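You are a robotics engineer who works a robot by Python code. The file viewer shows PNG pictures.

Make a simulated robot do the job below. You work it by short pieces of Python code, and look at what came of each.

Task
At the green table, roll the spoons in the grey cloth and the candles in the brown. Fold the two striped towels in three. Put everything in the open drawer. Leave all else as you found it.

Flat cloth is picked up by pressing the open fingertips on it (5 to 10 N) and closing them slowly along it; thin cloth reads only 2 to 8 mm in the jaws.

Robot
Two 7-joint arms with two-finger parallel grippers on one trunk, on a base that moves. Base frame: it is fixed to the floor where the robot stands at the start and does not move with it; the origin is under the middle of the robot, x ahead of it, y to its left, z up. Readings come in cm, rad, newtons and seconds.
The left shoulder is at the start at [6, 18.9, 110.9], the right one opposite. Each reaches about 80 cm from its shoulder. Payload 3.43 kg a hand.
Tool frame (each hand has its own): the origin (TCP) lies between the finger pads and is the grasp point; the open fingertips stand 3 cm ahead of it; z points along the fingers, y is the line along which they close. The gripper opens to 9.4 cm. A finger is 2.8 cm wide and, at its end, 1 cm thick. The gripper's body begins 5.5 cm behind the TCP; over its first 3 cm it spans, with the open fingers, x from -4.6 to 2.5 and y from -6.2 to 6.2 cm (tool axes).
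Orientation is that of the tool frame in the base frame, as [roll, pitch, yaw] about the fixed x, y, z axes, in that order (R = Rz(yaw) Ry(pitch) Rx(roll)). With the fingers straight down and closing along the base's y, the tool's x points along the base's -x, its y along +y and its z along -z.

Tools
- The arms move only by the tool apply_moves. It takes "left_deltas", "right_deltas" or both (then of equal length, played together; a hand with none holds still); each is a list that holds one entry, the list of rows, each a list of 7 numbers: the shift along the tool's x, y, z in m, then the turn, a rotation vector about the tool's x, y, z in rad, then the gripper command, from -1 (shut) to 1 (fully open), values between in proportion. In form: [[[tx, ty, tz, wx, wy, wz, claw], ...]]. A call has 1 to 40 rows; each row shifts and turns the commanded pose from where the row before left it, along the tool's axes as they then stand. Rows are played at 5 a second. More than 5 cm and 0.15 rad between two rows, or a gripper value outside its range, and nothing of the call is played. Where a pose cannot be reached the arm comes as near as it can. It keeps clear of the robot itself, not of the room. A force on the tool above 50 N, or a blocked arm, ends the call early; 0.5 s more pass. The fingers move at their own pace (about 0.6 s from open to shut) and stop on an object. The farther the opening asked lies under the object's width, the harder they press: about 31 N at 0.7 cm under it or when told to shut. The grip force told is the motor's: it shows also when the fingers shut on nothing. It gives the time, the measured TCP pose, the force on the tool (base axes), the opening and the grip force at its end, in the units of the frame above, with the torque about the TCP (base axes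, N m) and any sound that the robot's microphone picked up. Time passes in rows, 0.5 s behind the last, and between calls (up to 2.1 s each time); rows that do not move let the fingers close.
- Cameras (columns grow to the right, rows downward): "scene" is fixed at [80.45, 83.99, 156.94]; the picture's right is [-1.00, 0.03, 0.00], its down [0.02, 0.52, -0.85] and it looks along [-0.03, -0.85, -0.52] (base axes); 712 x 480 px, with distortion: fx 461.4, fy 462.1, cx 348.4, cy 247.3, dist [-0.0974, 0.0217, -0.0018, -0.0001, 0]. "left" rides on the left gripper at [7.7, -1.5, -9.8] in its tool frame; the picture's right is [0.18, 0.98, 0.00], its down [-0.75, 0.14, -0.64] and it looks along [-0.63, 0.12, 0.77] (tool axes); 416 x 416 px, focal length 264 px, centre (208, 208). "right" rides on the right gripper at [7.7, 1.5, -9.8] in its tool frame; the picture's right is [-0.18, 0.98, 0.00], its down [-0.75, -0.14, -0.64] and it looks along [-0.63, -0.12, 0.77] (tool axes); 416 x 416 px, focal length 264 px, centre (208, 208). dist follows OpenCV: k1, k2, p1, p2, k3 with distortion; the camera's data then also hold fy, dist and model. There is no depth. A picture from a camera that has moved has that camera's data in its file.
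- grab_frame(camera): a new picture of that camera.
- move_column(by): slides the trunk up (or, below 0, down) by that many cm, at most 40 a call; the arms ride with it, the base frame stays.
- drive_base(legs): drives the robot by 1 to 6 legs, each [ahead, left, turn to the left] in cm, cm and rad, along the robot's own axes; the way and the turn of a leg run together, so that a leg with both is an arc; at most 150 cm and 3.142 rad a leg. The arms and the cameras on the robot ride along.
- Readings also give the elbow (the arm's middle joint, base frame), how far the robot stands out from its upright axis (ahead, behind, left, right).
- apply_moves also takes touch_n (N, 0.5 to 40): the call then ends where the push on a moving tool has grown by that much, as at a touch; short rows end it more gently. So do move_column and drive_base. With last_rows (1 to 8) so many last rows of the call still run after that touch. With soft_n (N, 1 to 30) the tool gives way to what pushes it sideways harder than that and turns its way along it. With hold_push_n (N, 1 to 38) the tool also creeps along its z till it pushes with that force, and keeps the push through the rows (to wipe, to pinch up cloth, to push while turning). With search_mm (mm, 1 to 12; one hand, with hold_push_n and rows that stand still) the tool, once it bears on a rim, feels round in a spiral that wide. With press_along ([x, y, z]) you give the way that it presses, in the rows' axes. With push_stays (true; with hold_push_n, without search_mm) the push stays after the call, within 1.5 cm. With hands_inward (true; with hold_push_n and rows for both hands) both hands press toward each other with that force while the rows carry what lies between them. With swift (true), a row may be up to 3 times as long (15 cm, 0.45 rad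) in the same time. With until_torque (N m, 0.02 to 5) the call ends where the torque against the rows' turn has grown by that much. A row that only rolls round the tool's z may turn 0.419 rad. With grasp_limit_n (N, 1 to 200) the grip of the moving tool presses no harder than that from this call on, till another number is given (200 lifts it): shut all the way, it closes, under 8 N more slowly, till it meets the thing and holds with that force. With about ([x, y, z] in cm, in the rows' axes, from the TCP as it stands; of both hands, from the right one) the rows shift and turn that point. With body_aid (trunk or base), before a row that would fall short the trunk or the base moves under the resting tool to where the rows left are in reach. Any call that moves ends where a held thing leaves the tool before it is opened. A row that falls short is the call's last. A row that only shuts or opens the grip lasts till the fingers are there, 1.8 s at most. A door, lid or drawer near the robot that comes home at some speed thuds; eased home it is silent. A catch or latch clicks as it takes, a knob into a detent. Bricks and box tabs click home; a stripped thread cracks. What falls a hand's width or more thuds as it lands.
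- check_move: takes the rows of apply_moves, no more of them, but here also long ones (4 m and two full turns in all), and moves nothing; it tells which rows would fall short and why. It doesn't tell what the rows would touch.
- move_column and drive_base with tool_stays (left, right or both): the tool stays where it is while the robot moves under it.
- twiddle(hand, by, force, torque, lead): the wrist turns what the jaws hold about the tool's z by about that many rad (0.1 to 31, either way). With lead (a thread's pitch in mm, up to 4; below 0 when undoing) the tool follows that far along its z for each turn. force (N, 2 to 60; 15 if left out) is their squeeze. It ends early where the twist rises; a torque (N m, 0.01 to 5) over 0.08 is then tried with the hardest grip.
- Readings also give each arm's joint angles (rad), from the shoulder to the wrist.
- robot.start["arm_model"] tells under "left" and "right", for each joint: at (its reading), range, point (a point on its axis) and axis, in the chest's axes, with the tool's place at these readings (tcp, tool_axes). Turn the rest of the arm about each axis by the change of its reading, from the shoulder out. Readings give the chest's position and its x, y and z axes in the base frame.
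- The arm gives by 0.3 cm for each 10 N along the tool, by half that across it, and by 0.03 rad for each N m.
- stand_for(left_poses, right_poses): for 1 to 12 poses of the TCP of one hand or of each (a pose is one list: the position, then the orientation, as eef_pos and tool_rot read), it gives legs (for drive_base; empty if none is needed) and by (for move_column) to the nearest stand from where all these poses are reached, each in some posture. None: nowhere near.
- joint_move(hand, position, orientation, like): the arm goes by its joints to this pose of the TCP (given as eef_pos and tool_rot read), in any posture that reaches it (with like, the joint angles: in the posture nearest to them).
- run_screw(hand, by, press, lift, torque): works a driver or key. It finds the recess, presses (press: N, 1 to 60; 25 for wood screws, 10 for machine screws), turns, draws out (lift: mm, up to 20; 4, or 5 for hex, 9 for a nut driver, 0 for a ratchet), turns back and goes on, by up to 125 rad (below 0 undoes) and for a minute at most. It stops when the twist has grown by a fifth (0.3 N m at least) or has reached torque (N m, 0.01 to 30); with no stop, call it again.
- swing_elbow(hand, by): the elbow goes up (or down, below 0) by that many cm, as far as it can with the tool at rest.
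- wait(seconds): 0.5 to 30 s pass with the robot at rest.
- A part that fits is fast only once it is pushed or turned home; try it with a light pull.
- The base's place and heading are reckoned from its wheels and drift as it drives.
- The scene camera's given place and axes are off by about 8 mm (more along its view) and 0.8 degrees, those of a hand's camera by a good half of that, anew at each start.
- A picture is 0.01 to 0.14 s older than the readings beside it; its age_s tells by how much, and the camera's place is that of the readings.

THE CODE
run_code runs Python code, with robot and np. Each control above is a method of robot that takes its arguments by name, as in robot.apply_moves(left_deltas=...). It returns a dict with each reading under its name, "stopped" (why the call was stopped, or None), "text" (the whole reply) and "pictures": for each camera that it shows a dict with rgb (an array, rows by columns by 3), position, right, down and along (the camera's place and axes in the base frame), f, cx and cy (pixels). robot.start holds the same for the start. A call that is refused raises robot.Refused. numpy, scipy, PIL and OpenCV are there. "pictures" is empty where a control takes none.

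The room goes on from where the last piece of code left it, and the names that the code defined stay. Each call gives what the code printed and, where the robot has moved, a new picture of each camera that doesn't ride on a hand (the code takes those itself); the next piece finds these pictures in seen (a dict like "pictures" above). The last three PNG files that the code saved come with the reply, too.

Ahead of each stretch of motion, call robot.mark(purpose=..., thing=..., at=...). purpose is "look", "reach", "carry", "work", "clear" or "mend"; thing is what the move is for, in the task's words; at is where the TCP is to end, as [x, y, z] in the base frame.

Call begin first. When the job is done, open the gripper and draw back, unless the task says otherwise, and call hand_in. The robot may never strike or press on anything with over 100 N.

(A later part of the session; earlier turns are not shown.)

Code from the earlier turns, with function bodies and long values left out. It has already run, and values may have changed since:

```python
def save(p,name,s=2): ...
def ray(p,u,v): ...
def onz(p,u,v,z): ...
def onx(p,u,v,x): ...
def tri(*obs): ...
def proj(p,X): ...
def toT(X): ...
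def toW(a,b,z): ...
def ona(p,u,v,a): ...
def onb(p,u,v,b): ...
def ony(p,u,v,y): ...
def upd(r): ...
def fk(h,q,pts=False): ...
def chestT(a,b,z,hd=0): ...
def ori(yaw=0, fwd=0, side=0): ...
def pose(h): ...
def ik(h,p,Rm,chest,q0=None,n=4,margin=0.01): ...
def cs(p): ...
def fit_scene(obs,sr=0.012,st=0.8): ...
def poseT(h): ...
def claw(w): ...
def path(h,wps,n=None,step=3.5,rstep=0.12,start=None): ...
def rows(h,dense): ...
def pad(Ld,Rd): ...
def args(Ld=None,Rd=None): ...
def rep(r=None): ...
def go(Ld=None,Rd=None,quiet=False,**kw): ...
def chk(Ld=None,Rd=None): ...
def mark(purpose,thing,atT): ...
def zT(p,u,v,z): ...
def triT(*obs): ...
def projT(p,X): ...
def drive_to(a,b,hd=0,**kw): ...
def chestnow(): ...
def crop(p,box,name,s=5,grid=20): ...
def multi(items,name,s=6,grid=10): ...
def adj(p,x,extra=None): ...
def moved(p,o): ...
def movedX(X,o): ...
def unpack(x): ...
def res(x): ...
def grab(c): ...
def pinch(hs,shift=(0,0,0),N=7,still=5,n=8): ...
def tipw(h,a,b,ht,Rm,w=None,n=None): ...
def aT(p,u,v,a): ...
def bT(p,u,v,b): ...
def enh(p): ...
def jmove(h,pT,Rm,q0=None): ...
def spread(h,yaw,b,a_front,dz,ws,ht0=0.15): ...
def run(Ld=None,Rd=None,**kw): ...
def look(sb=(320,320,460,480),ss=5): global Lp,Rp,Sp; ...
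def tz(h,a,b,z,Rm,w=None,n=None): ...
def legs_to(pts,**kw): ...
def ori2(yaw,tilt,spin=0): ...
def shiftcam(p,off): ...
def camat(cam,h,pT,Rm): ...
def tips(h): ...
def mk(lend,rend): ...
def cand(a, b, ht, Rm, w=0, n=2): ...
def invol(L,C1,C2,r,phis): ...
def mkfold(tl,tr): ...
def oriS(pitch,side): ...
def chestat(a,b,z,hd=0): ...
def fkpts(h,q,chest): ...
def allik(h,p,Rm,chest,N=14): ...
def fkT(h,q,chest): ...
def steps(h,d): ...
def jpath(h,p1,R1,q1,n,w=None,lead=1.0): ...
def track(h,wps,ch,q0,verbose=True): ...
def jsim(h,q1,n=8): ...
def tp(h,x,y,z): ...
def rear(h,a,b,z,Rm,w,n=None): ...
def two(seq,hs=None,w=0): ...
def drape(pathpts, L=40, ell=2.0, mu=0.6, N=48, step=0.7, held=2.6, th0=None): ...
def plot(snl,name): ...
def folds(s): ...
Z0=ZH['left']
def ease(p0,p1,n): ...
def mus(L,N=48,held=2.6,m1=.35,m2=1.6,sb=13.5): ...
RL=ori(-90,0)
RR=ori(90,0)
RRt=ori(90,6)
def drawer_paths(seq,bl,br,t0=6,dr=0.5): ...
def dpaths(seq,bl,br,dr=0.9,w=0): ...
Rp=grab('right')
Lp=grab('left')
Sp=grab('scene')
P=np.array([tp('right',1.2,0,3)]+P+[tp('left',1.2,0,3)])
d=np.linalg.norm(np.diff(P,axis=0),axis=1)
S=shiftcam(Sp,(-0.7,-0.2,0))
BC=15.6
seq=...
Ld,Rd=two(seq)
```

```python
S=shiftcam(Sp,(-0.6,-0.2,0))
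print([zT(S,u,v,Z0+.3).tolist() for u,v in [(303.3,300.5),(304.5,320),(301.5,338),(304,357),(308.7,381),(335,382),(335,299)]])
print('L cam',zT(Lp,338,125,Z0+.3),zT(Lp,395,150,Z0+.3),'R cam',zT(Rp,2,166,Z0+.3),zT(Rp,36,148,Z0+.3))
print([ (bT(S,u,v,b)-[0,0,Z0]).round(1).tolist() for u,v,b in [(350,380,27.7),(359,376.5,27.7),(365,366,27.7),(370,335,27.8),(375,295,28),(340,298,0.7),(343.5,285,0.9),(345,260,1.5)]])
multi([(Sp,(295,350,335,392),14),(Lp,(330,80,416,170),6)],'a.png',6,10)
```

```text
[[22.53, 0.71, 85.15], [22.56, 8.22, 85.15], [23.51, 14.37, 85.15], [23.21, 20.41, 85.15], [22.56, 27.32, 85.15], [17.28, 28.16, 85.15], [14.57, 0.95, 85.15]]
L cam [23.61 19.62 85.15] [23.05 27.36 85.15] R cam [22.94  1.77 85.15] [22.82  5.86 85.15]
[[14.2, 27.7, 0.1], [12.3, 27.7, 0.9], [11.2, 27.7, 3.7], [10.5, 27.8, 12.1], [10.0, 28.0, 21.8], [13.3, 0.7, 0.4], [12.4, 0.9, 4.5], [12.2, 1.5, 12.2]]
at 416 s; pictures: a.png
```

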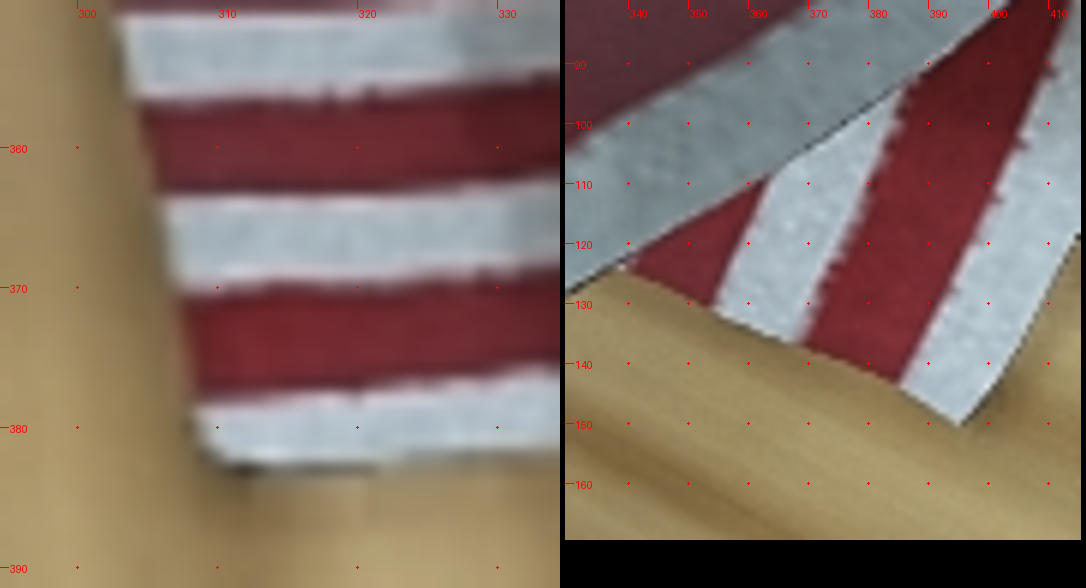

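```python
DR=np.array([0.2,0,0.1])
seq=[(9.3,15.5,Z0+23.4,23,55,1),(10.8,15.3,Z0+21.7,22,55,2),(15.6,14.9,Z0+17.1,16,54,5),(21.2,14.6,Z0+12.2,11,53,6),(21.9,14.6,Z0+11.6,10,53,1)]
Ld,Rd=two(seq)
run(Ld,Rd)
look((270,240,400,410),6)
```

```text
left T [21.49 28.04 98.19] z [ 0.1  -0.8  -0.59] y [ 0.13  0.6  -0.79] open 0.62 grip 5.2 F [0.1 0.1 0.1] q [ 0.67  1.23 -0.07  1.31 -2.37 -1.38  1.94]
right T [21.76  1.16 98.28] z [ 0.1   0.8  -0.59] y [-0.14  0.6   0.79] open 0.2 grip 30.5 F [-0.4  0.6 -0.2] q [-0.24  0.74  0.51  1.49 -1.52 -0.85  1.85]
at 420 s; pictures: scene, a.png, b.png
```

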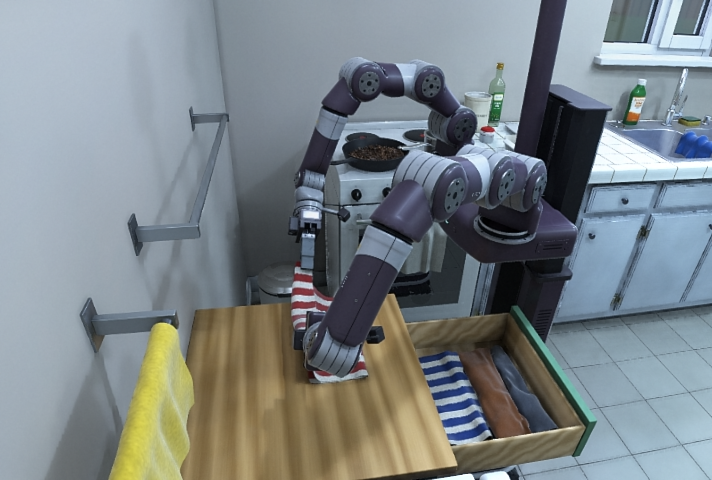

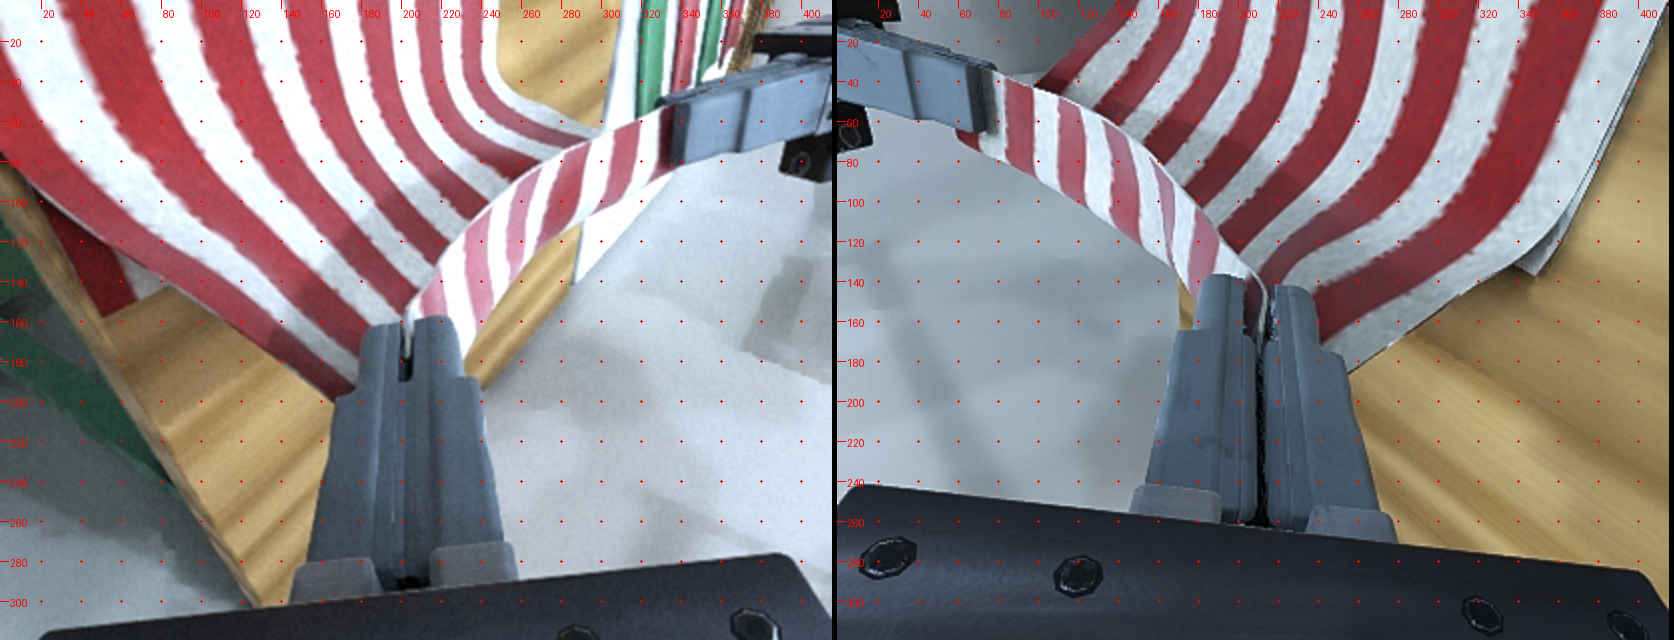

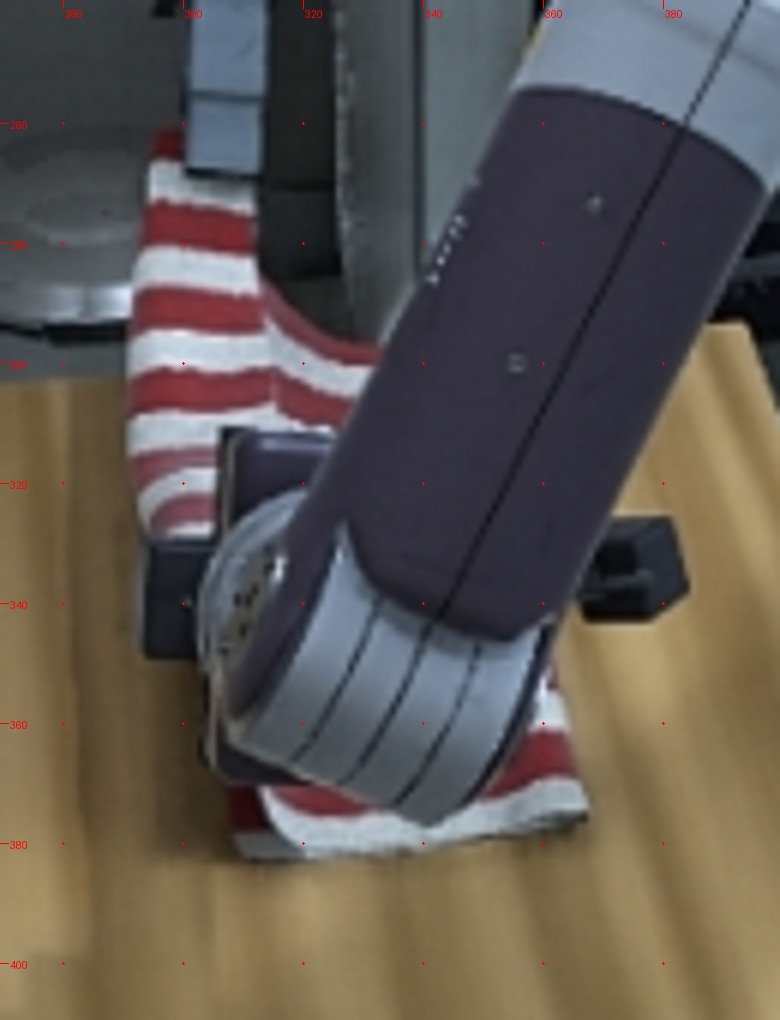

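```python
S=shiftcam(Sp,(-0.6,-0.2,0));print(zT(S,368,375.5,Z0+.7),zT(S,362.5,349,Z0+.9))
BC=14.55
seq=[(22.2,BC,Z0+10.9,9,53,1),(21.3,BC,Z0+9.7,8,53,2),(18.8,BC,Z0+8.8,5,52,3),(16.3,BC,Z0+7.1,3,51,3),(14.3,BC,Z0+4.8,0,50,3),(13.2,BC,Z0+2.7,0,50,3)]
Ld,Rd=two(seq,hs=11.05)
mark('work','fold the red striped towel in three',Ld[-1][0])
run(Ld,Rd)
look((280,260,400,410),6)
```

```text
[10.42 27.55 85.55] [10.44 19.98 85.75]
left T [13.29 27.98 89.43] z [ 0.01 -0.76 -0.65] y [ 0.    0.65 -0.76] open 0.62 grip 5.1 F [-0.1  0.2  0.2] q [ 0.75  1.26  0.05  1.43 -2.48 -1.17  1.88]
right T [13.4   1.28 89.61] z [-0.    0.77 -0.64] y [-0.01  0.64  0.77] open 0.2 grip 30.9 F [-0.   0.6 -0.3] q [-0.3   0.84  0.64  1.53 -1.37 -0.84  1.73]
at 423 s; pictures: scene, a.png, b.png
```

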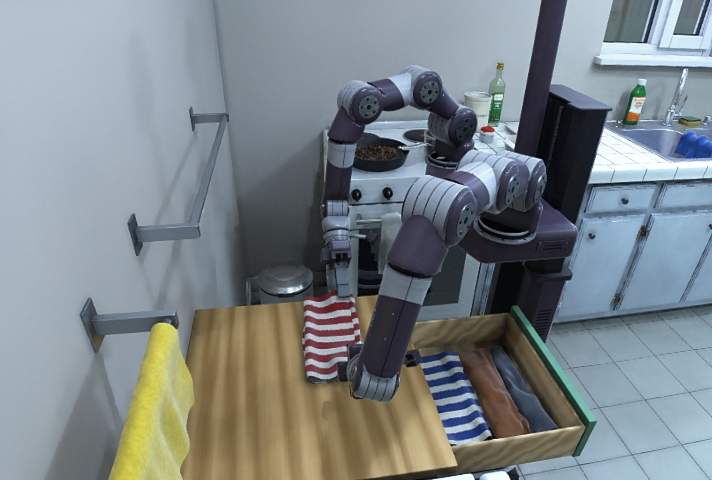

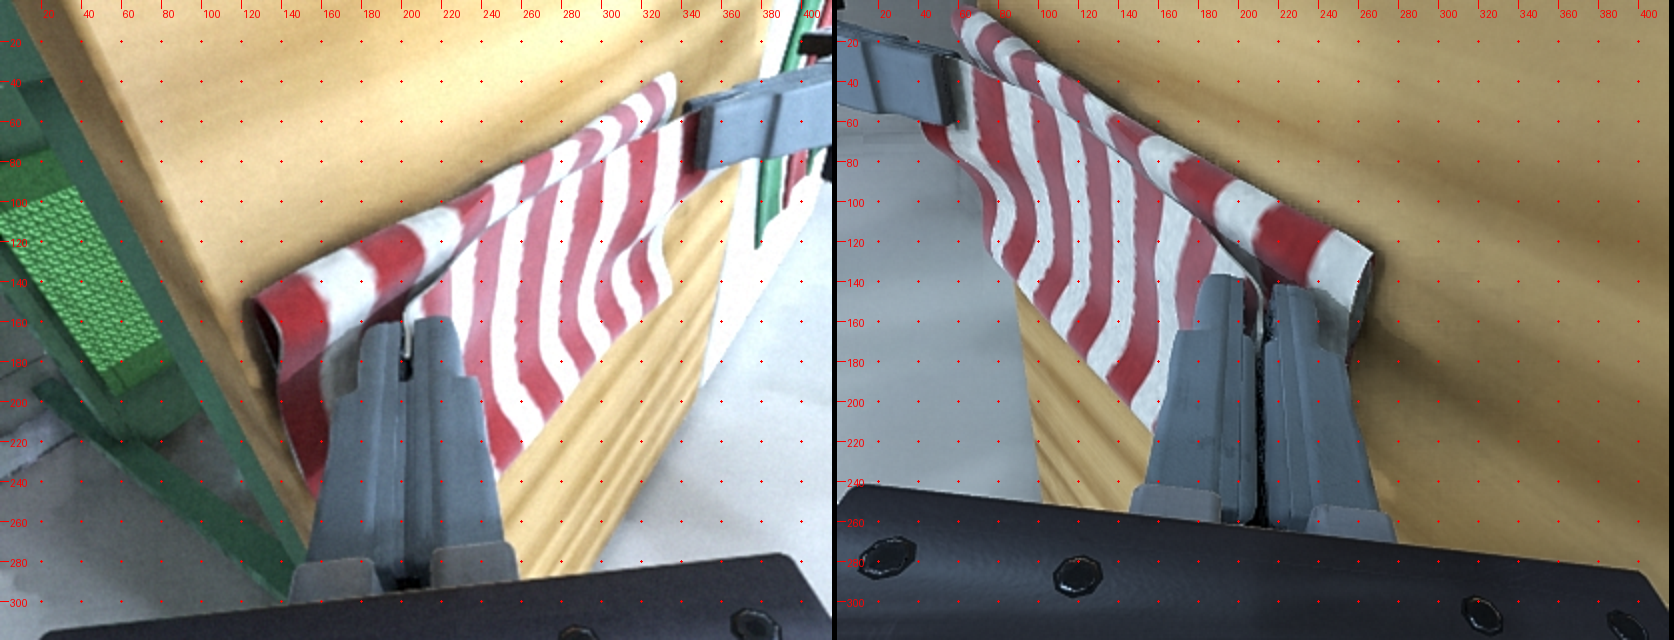

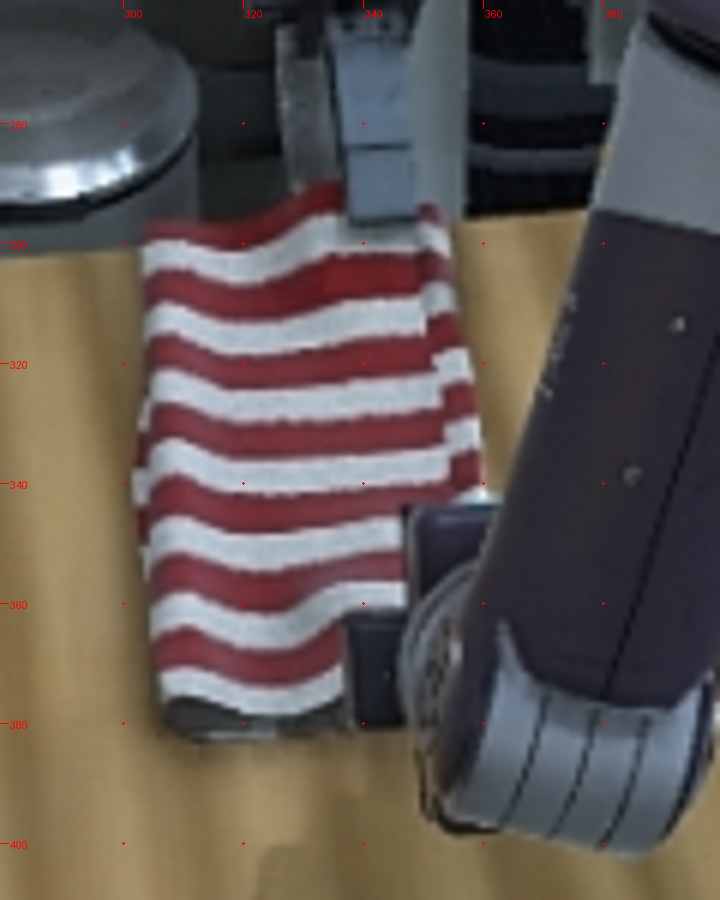

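```python
mark('clear','red striped towel',(12.6,32,100))
seq=[(12.8,BC,Z0+2.4,0,50,2,0,11.1),(12.6,BC,Z0+3.0,0,50,3,1.8,10.6),(12.6,BC,Z0+3.0,0,50,1,1.8,10.7),(12.6,BC,Z0+3.6,0,50,4,1.8,14.8),(12.4,BC,Z0+7,0,46,2,3,15.6),(12,BC,Z0+13,0,38,3,4.6,15)]
Ld,Rd=two(seq)
run(Ld,Rd)
look((280,260,400,410),6)
```

```text
left T [ 12.02  31.35 100.31] z [-0.   -0.62 -0.79] y [-0.    0.79 -0.62] open 4.56 grip 0.0 F [0.  0.1 0. ] q [ 0.77  0.9   0.03  1.65 -2.63 -1.12  2.02]
right T [ 12.22  -2.28 100.4 ] z [ 0.    0.61 -0.79] y [0.01 0.79 0.61] open 4.54 grip 0.1 F [ 0.3  0.6 -0.3] q [-0.3   0.48  0.46  1.89 -1.67 -0.63  2.08]
at 427 s; pictures: scene, a.png, b.png
```

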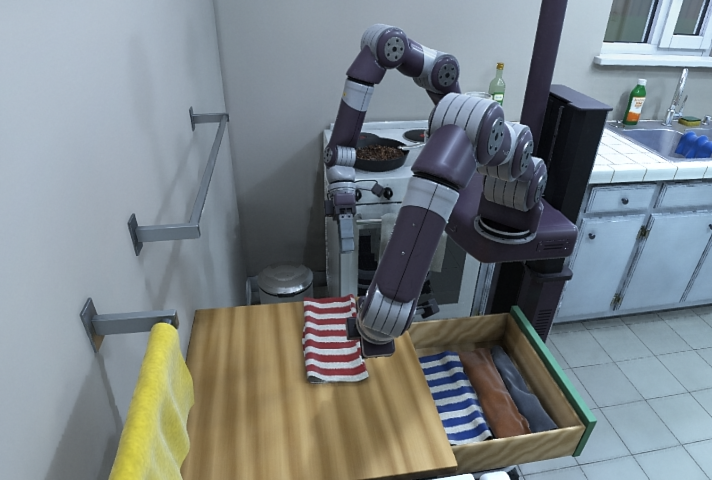

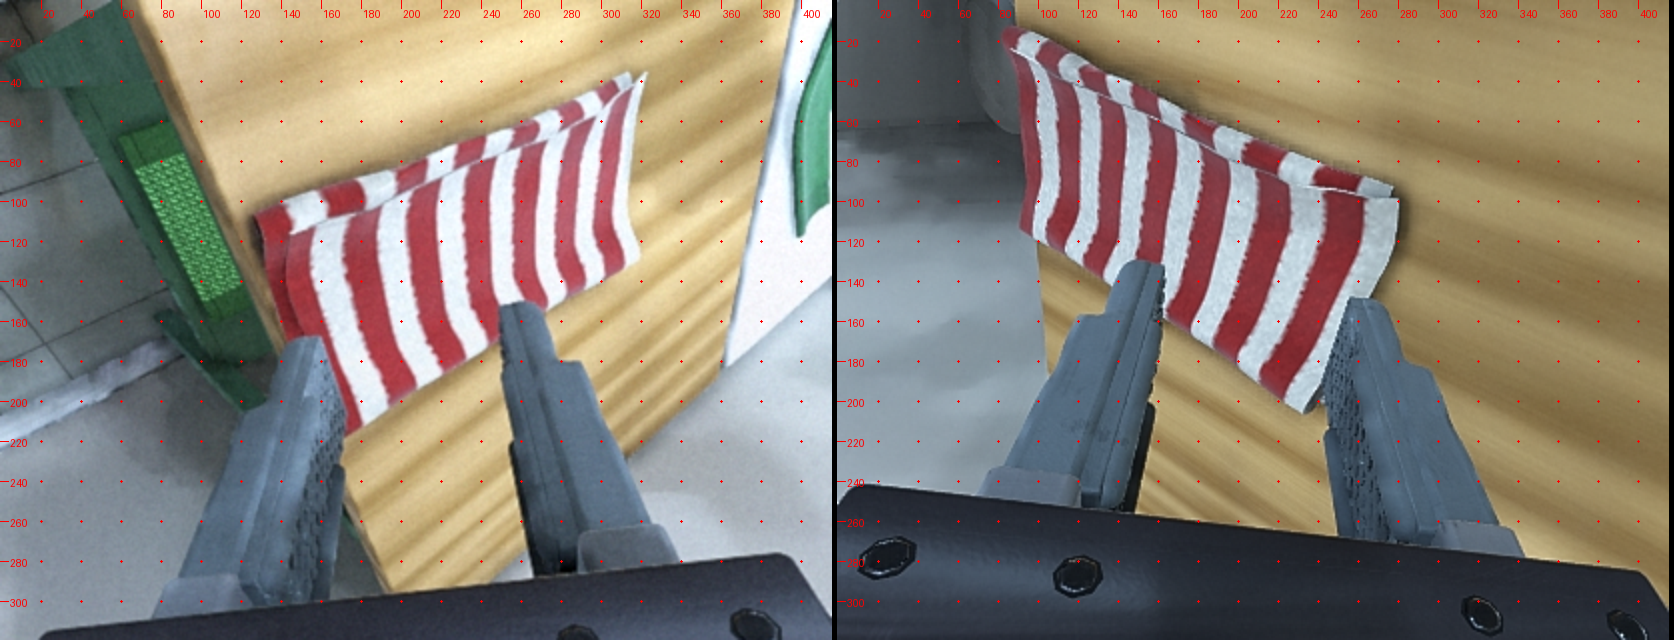

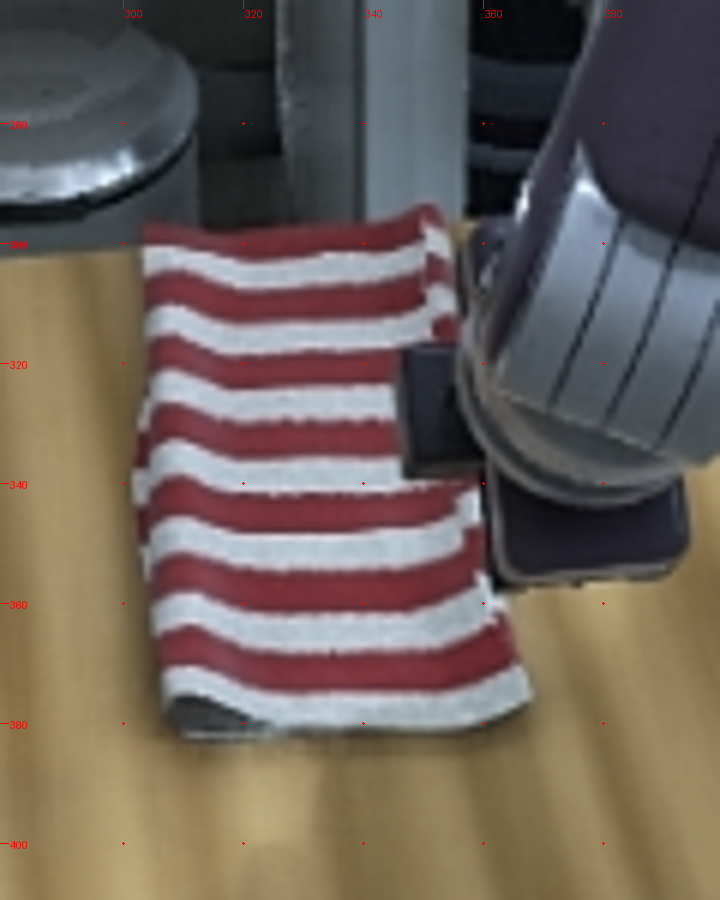

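```python
print('L fold',zT(Lp,277,92,Z0+.8),zT(Lp,200,65,Z0+.8),'hem',zT(Lp,280,99,Z0+1.4),zT(Lp,200,82,Z0+1.4),'far',zT(Lp,234,206,Z0+1.2))
print('R fold',zT(Rp,127,106,Z0+1),zT(Rp,200,84,Z0+1),'hem',zT(Rp,145,116,Z0+1.6),zT(Rp,200,96,Z0+1.6),'far',zT(Rp,174,217,Z0+1.4))
pL=tipw('left',11.9,24.2,7.5,RL)[0];pR=tipw('right',12.2,5.2,7.5,RR)[0]
qL,e=ik('left',pL,RL,chestnow(),[0.36,0.5,0.5,1.85,0,0.3,-1.94],1);print(qL,e)
qR,e=ik('right',pR,RR,chestnow(),[-0.79,0.65,0.53,1.31,0,0.65,-0.79],1);print(qR,e)
mark('reach','folded red striped towel',pL)
jmove('left',pL,RL,qL)
mark('reach','folded red striped towel',pR)
jmove('right',pR,RR,qR)
look((280,260,400,410),6)
```

```text
L fold [10.49 27.31 85.65] [10.75 18.78 85.65] hem [10.76 27.99 86.25] [12.04 19.54 86.25] far [23.35 26.95 86.05]
R fold [10.17  0.71 85.85] [10.77  8.34 85.85] hem [11.31  1.71 86.45] [11.61  7.68 86.45] far [22.86  1.12 86.25]
[ 0.34  0.49  0.5   1.85 -0.    0.3  -1.91] 0.01
[-0.75  0.65  0.55  1.32  0.    0.62 -0.82] 0.0
ik [ 0.34  0.49  0.5   1.85 -0.    0.3  -1.91] 0.0
left T [11.91 24.17 95.37] z [-0.  0. -1.] y [ 1. -0. -0.] open 4.56 grip 0.0 F [ 0.2 -0.   0.2] q [ 0.34  0.5   0.46  1.88 -0.01  0.3  -1.91]
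right T [ 12.23  -2.33 100.36] z [ 0.    0.62 -0.79] y [0.01 0.79 0.62] open 4.54 grip 0.0 F [-0.1  0.4 -0.6] q [-0.3   0.51  0.39  1.94 -1.66 -0.63  2.06]
ik [-0.75  0.64  0.55  1.33  0.    0.63 -0.82] 0.01
left T [11.95 24.19 95.35] z [-0.  0. -1.] y [ 1. -0. -0.] open 4.56 grip 0.0 F [0.  0.  0.2] q [ 0.34  0.51  0.43  1.9  -0.01  0.3  -1.9 ]
right T [12.2   5.25 95.61] z [-0.   -0.01 -1.  ] y [-1. -0.  0.] open 4.54 grip 0.0 F [ 0.6  0.6 -0.6] q [-0.75  0.69  0.42  1.42 -0.    0.61 -0.82]
at 434 s; pictures: scene, a.png, b.png
```

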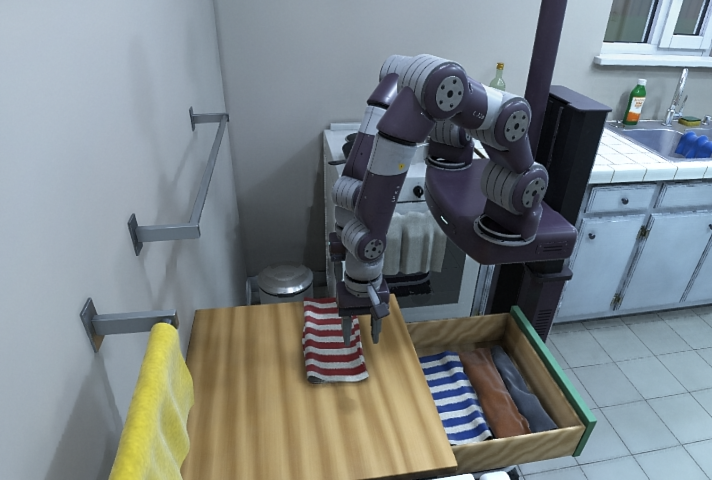

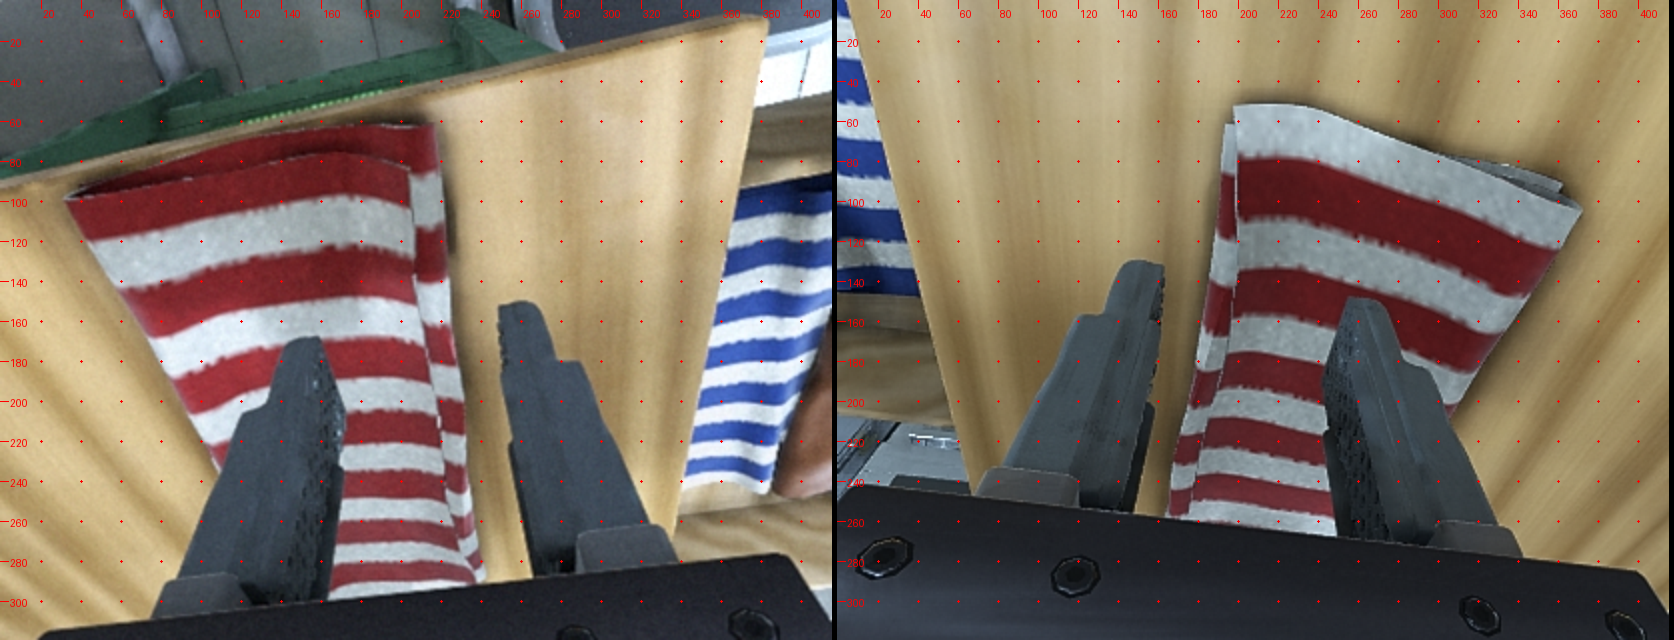

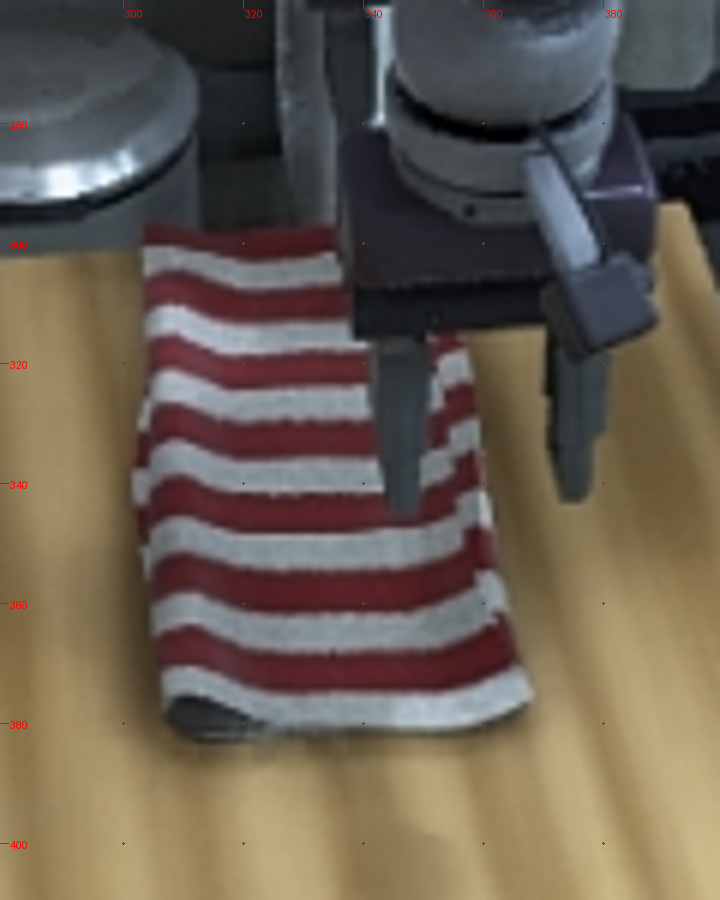

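```python
fL=zT(Lp,190,110,Z0+.8);hL=zT(Lp,198.5,120,Z0+1.4);fR=zT(Rp,223,125,Z0+1);hR=zT(Rp,207.5,130,Z0+1.6);print(fL,hL,fR,hR)
cL=fL[0]-0.45+2.3;cR=fR[0]-0.45+2.3
Ld=path('left',[tipw('left',cL,24.2,3.0,RL,4.6,3),tipw('left',cL,24.2,1.0,RL,4.6,2)])
Rd=path('right',[tipw('right',cR,5.2,3.0,RR,4.6,3),tipw('right',cR,5.2,1.0,RR,4.6,2)])
mark('reach','folded red striped towel',Ld[-1][0])
r=run(Ld,Rd,quiet=True)
if r and not r['stopped']: pinch(['left','right'],(1.3,0,0),N=8,still=6,n=9)
look((280,260,400,410),6)
```

```text
[10.62 24.23 85.65] [11.32 23.85 86.25] [10.99  4.89 85.85] [12.14  4.81 86.45]
left T [13.57 24.16 88.14] z [ 0. -0. -1.] y [1. 0. 0.] open 0.5 grip 31.2 F [-2.2 -3.   8.7] q [ 0.33  0.74  0.47  1.74  0.03  0.2  -1.92]
right T [13.97  5.26 88.34] z [ 0.01  0.01 -1.  ] y [-1.    0.   -0.01] open 0.53 grip 7.5 F [-1.6  3.7  7.2] q [-0.72  0.9   0.44  1.27  0.    0.52 -0.85]
at 439 s; pictures: scene, a.png, b.png
```

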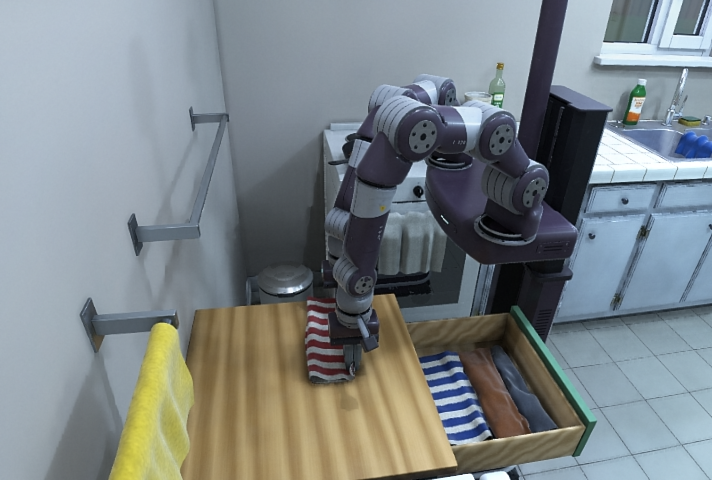

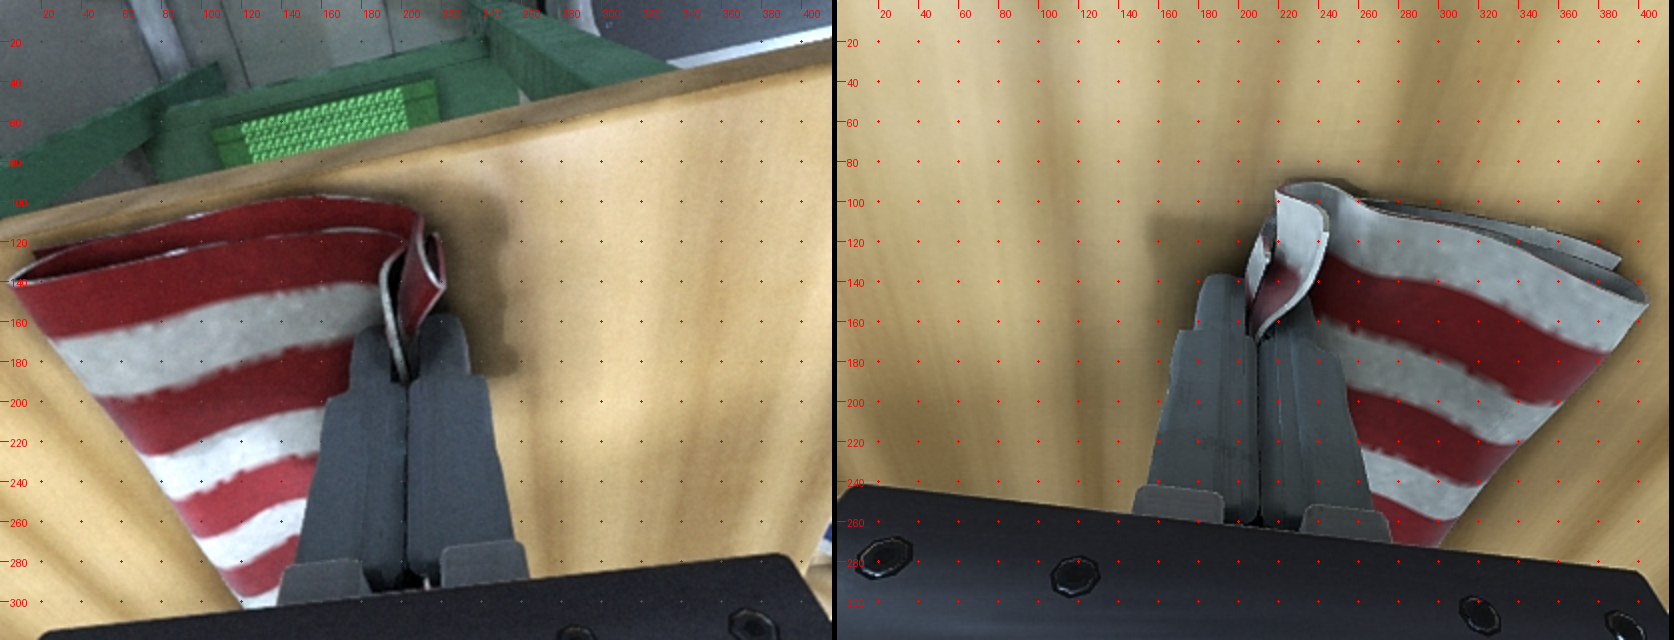

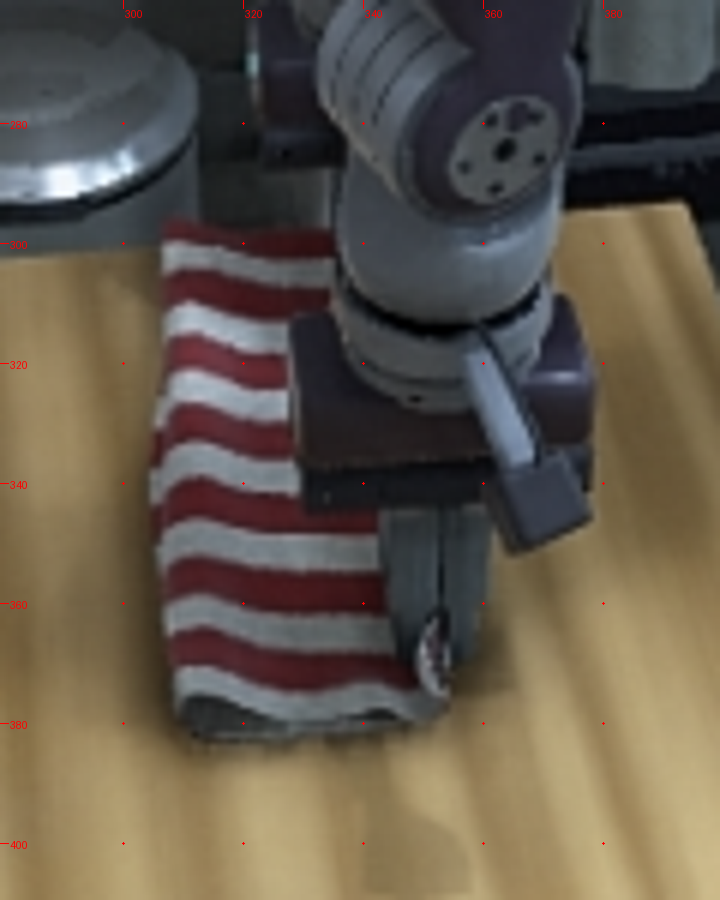

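```python
Ld=path('left',[tipw('left',13.7,24.0,1.5,RL,0,2),tipw('left',14.5,24.0,6.5,RL,0,3),tipw('left',15.7,24.0,10.5,RL,0,3),tipw('left',16,24.0,13.5,RL,0,2)])
Rd=path('right',[tipw('right',14.1,5.4,1.5,RR,0,2),tipw('right',14.9,5.4,6.5,ori(90,2),0,3),tipw('right',16.1,5.4,10.5,ori(90,4),0,3),tipw('right',16.4,5.4,13.5,RRt,0,2)])
mark('carry','folded red striped towel',Ld[-1][0])
run(Ld,Rd)
look((280,240,400,400),6)
```

```text
left T [ 16.16  23.97 101.15] z [-0.01  0.   -1.  ] y [ 1.   -0.01 -0.01] open 0.39 grip 31.2 F [ 0.1 -0.3  0. ] q [ 0.3   0.47  0.32  1.81 -0.01  0.55 -1.87]
right T [ 16.25   5.37 101.19] z [ 0.1  -0.01 -0.99] y [-0.99  0.   -0.1 ] open 0.42 grip 3.3 F [ 0.8  1.1 -0.5] q [-0.73  0.63  0.37  1.39 -0.12  0.69 -0.75]
at 443 s; pictures: scene, a.png, b.png
```

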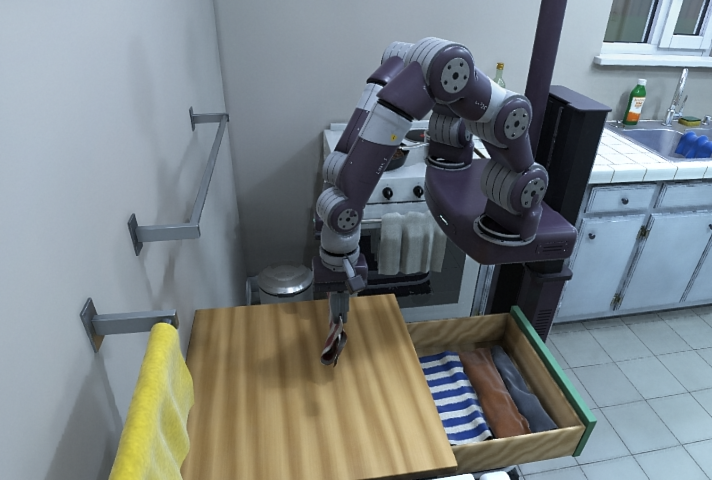

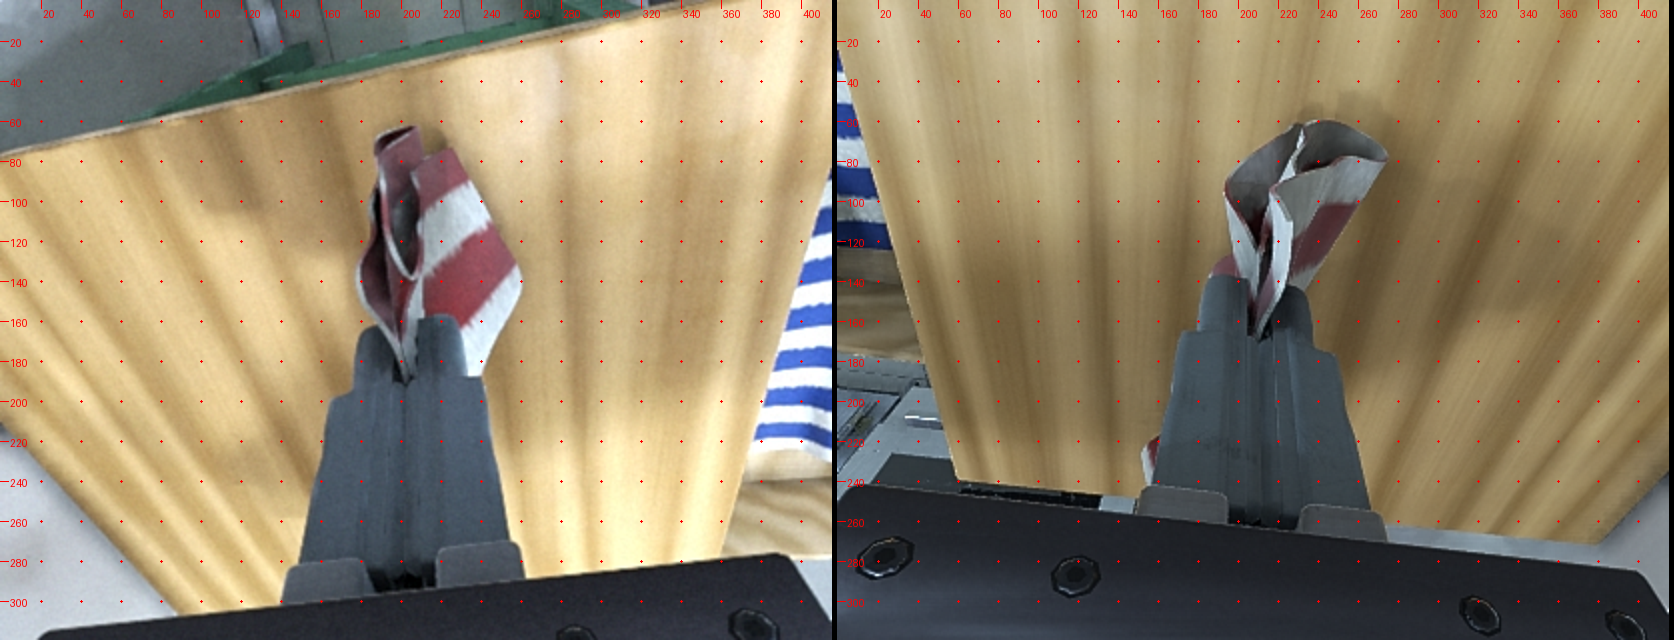

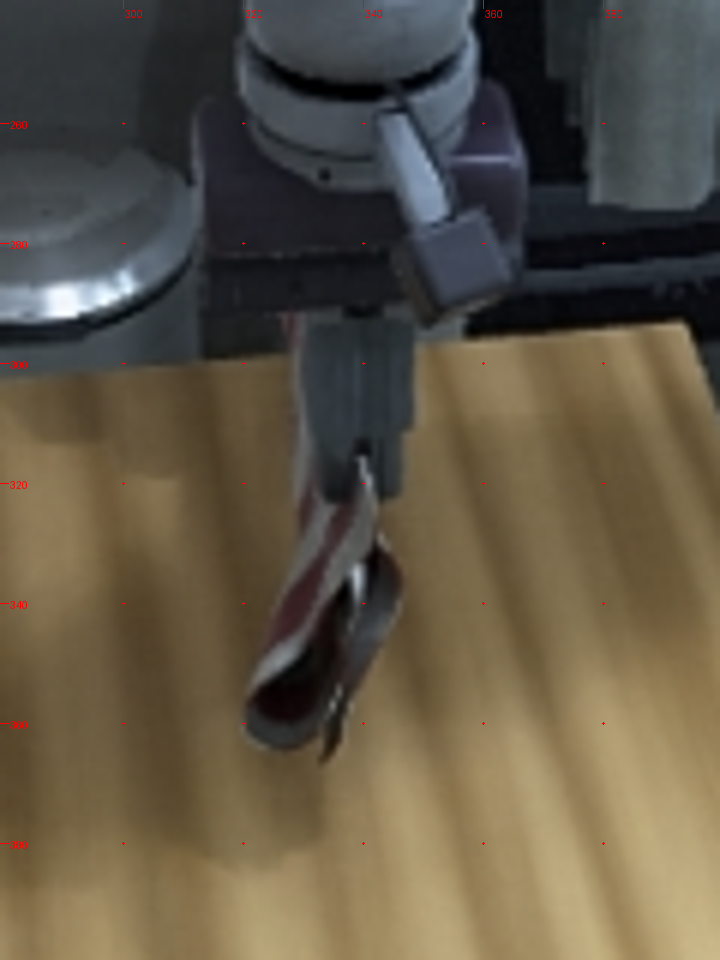

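```python
mark('carry','folded red striped towel',(-5.5,33.6,101.2))
legs_to([(-35,-5.3,0),(-47.6,3.6,0)])
rep()
look((400,260,580,470),4.5)
```

```text
[[ -8.72   0.74  -0.  ]
 [-12.6    8.9    0.  ]]
base T [-47.5   3.2   0. ] 0.2 None
left T [ -5.22  33.67 101.13] z [-0.  0. -1.] y [ 1. -0. -0.] open 0.39 grip 30.9 F [ 0.3 -0.2  0. ] q [ 0.3   0.47  0.32  1.81 -0.01  0.54 -1.86]
right T [ -5.11  15.1  101.17] z [ 0.1  -0.01 -0.99] y [-0.99 -0.   -0.1 ] open 0.42 grip 3.6 F [ 0.6  0.9 -0.2] q [-0.73  0.63  0.37  1.39 -0.12  0.69 -0.75]
at 447 s; pictures: scene, a.png, b.png
```

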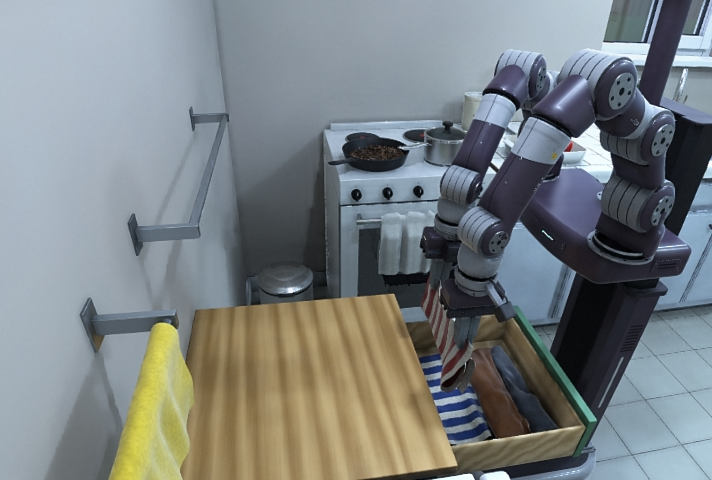

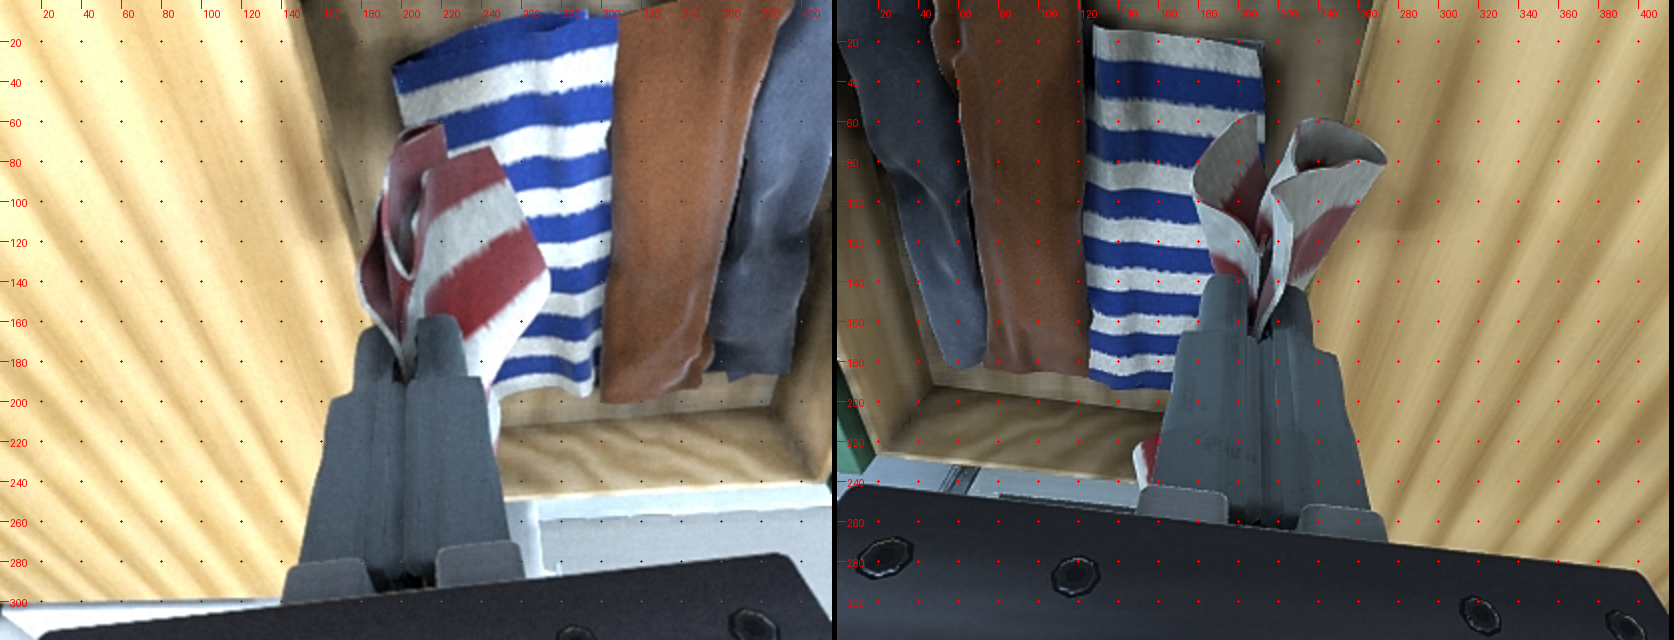

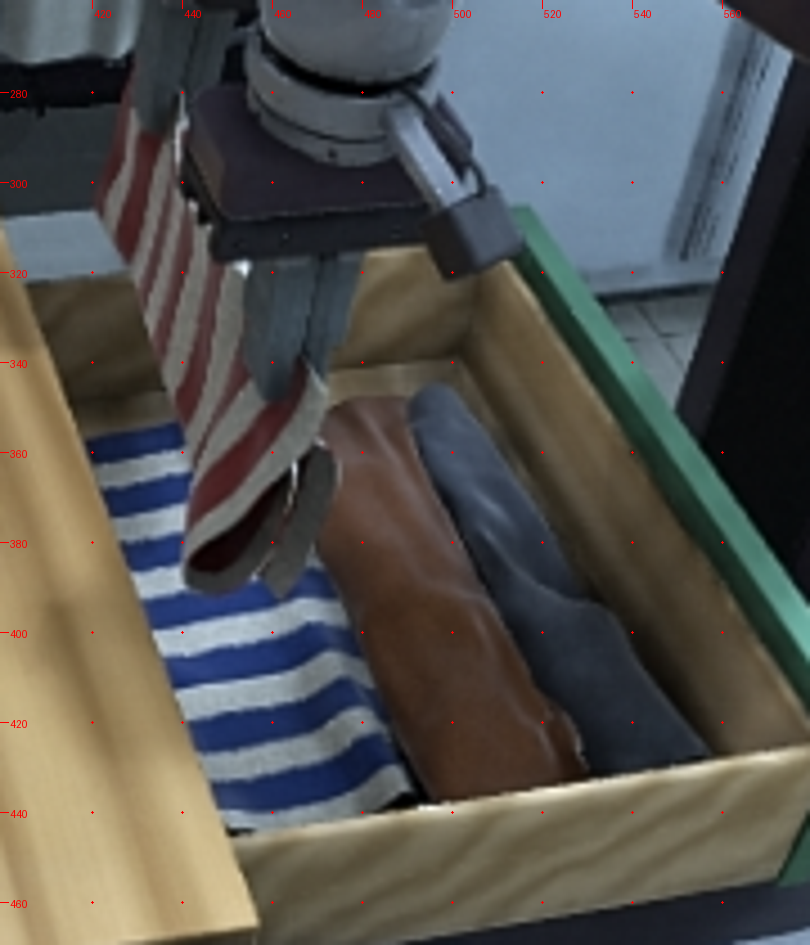

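```python
print('L table edge',zT(Lp,266,3,84.85),zT(Lp,255,55,84.85),'blue L corner',zT(Lp,213,19,72),zT(Lp,128,13,72),'wall',zT(Lp,155,205,71.6))
print('R table edge',zT(Rp,149,2,85.05),zT(Rp,166,70,85.05),'blue R',zT(Rp,195,33,72.5),zT(Rp,308,6,72),'wall',zT(Rp,255,214,71.8))
S=shiftcam(Sp,(-0.5,-0.2,0));print('tip proj',projT(S,tp('left',1.3,1.2,3)))
print('E2 corner',triT((S,461.5,392.5),(Lp,208,56)),'far fold',triT((S,440.5,387),(Lp,274,80)),triT((S,447,391.5),(Lp,243,58)))
print('R lower',[zT(Rp,u,v,z) for u,v,z in [(221,62,89),(245,73,89),(274,140,89)]])
```

```text
L table edge [-1.88 40.57 84.85] [-1.69 37.01 84.85] blue L corner [-5.35 37.89 72.  ] [-15.33  36.66  72.  ] wall [-10.73   7.32  71.6 ]
R table edge [-0.29  6.75 85.05] [-0.26 11.58 85.05] blue R [-1.3  10.38 72.5 ] [-14.42  10.13  72.  ] wall [-6.36 40.66 71.8 ]
tip proj [456.33394899 350.14247421]
E2 corner (array([-5.79, 36.92, 88.79]), [0.02, 0.02]) far fold (array([-1.25, 36.85, 91.06]), [0.2, 0.2]) (array([-3.08, 37.15, 89.47]), [0.31, 0.31])
R lower [array([-5.56, 11.04, 89.  ]), array([-7.19, 12.04, 89.  ]), array([-9.11, 17.6 , 89.  ])]
at 447 s; pictures: none, as the robot has not moved
```

```python
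look((400,230,620,470),4)
print(tips('left'), tips('right'))
```

```text
[-5.2348896  33.67934437 98.13003286] [-4.80260276 15.08864718 98.18581134]
at 447 s; pictures: a.png, b.png
```

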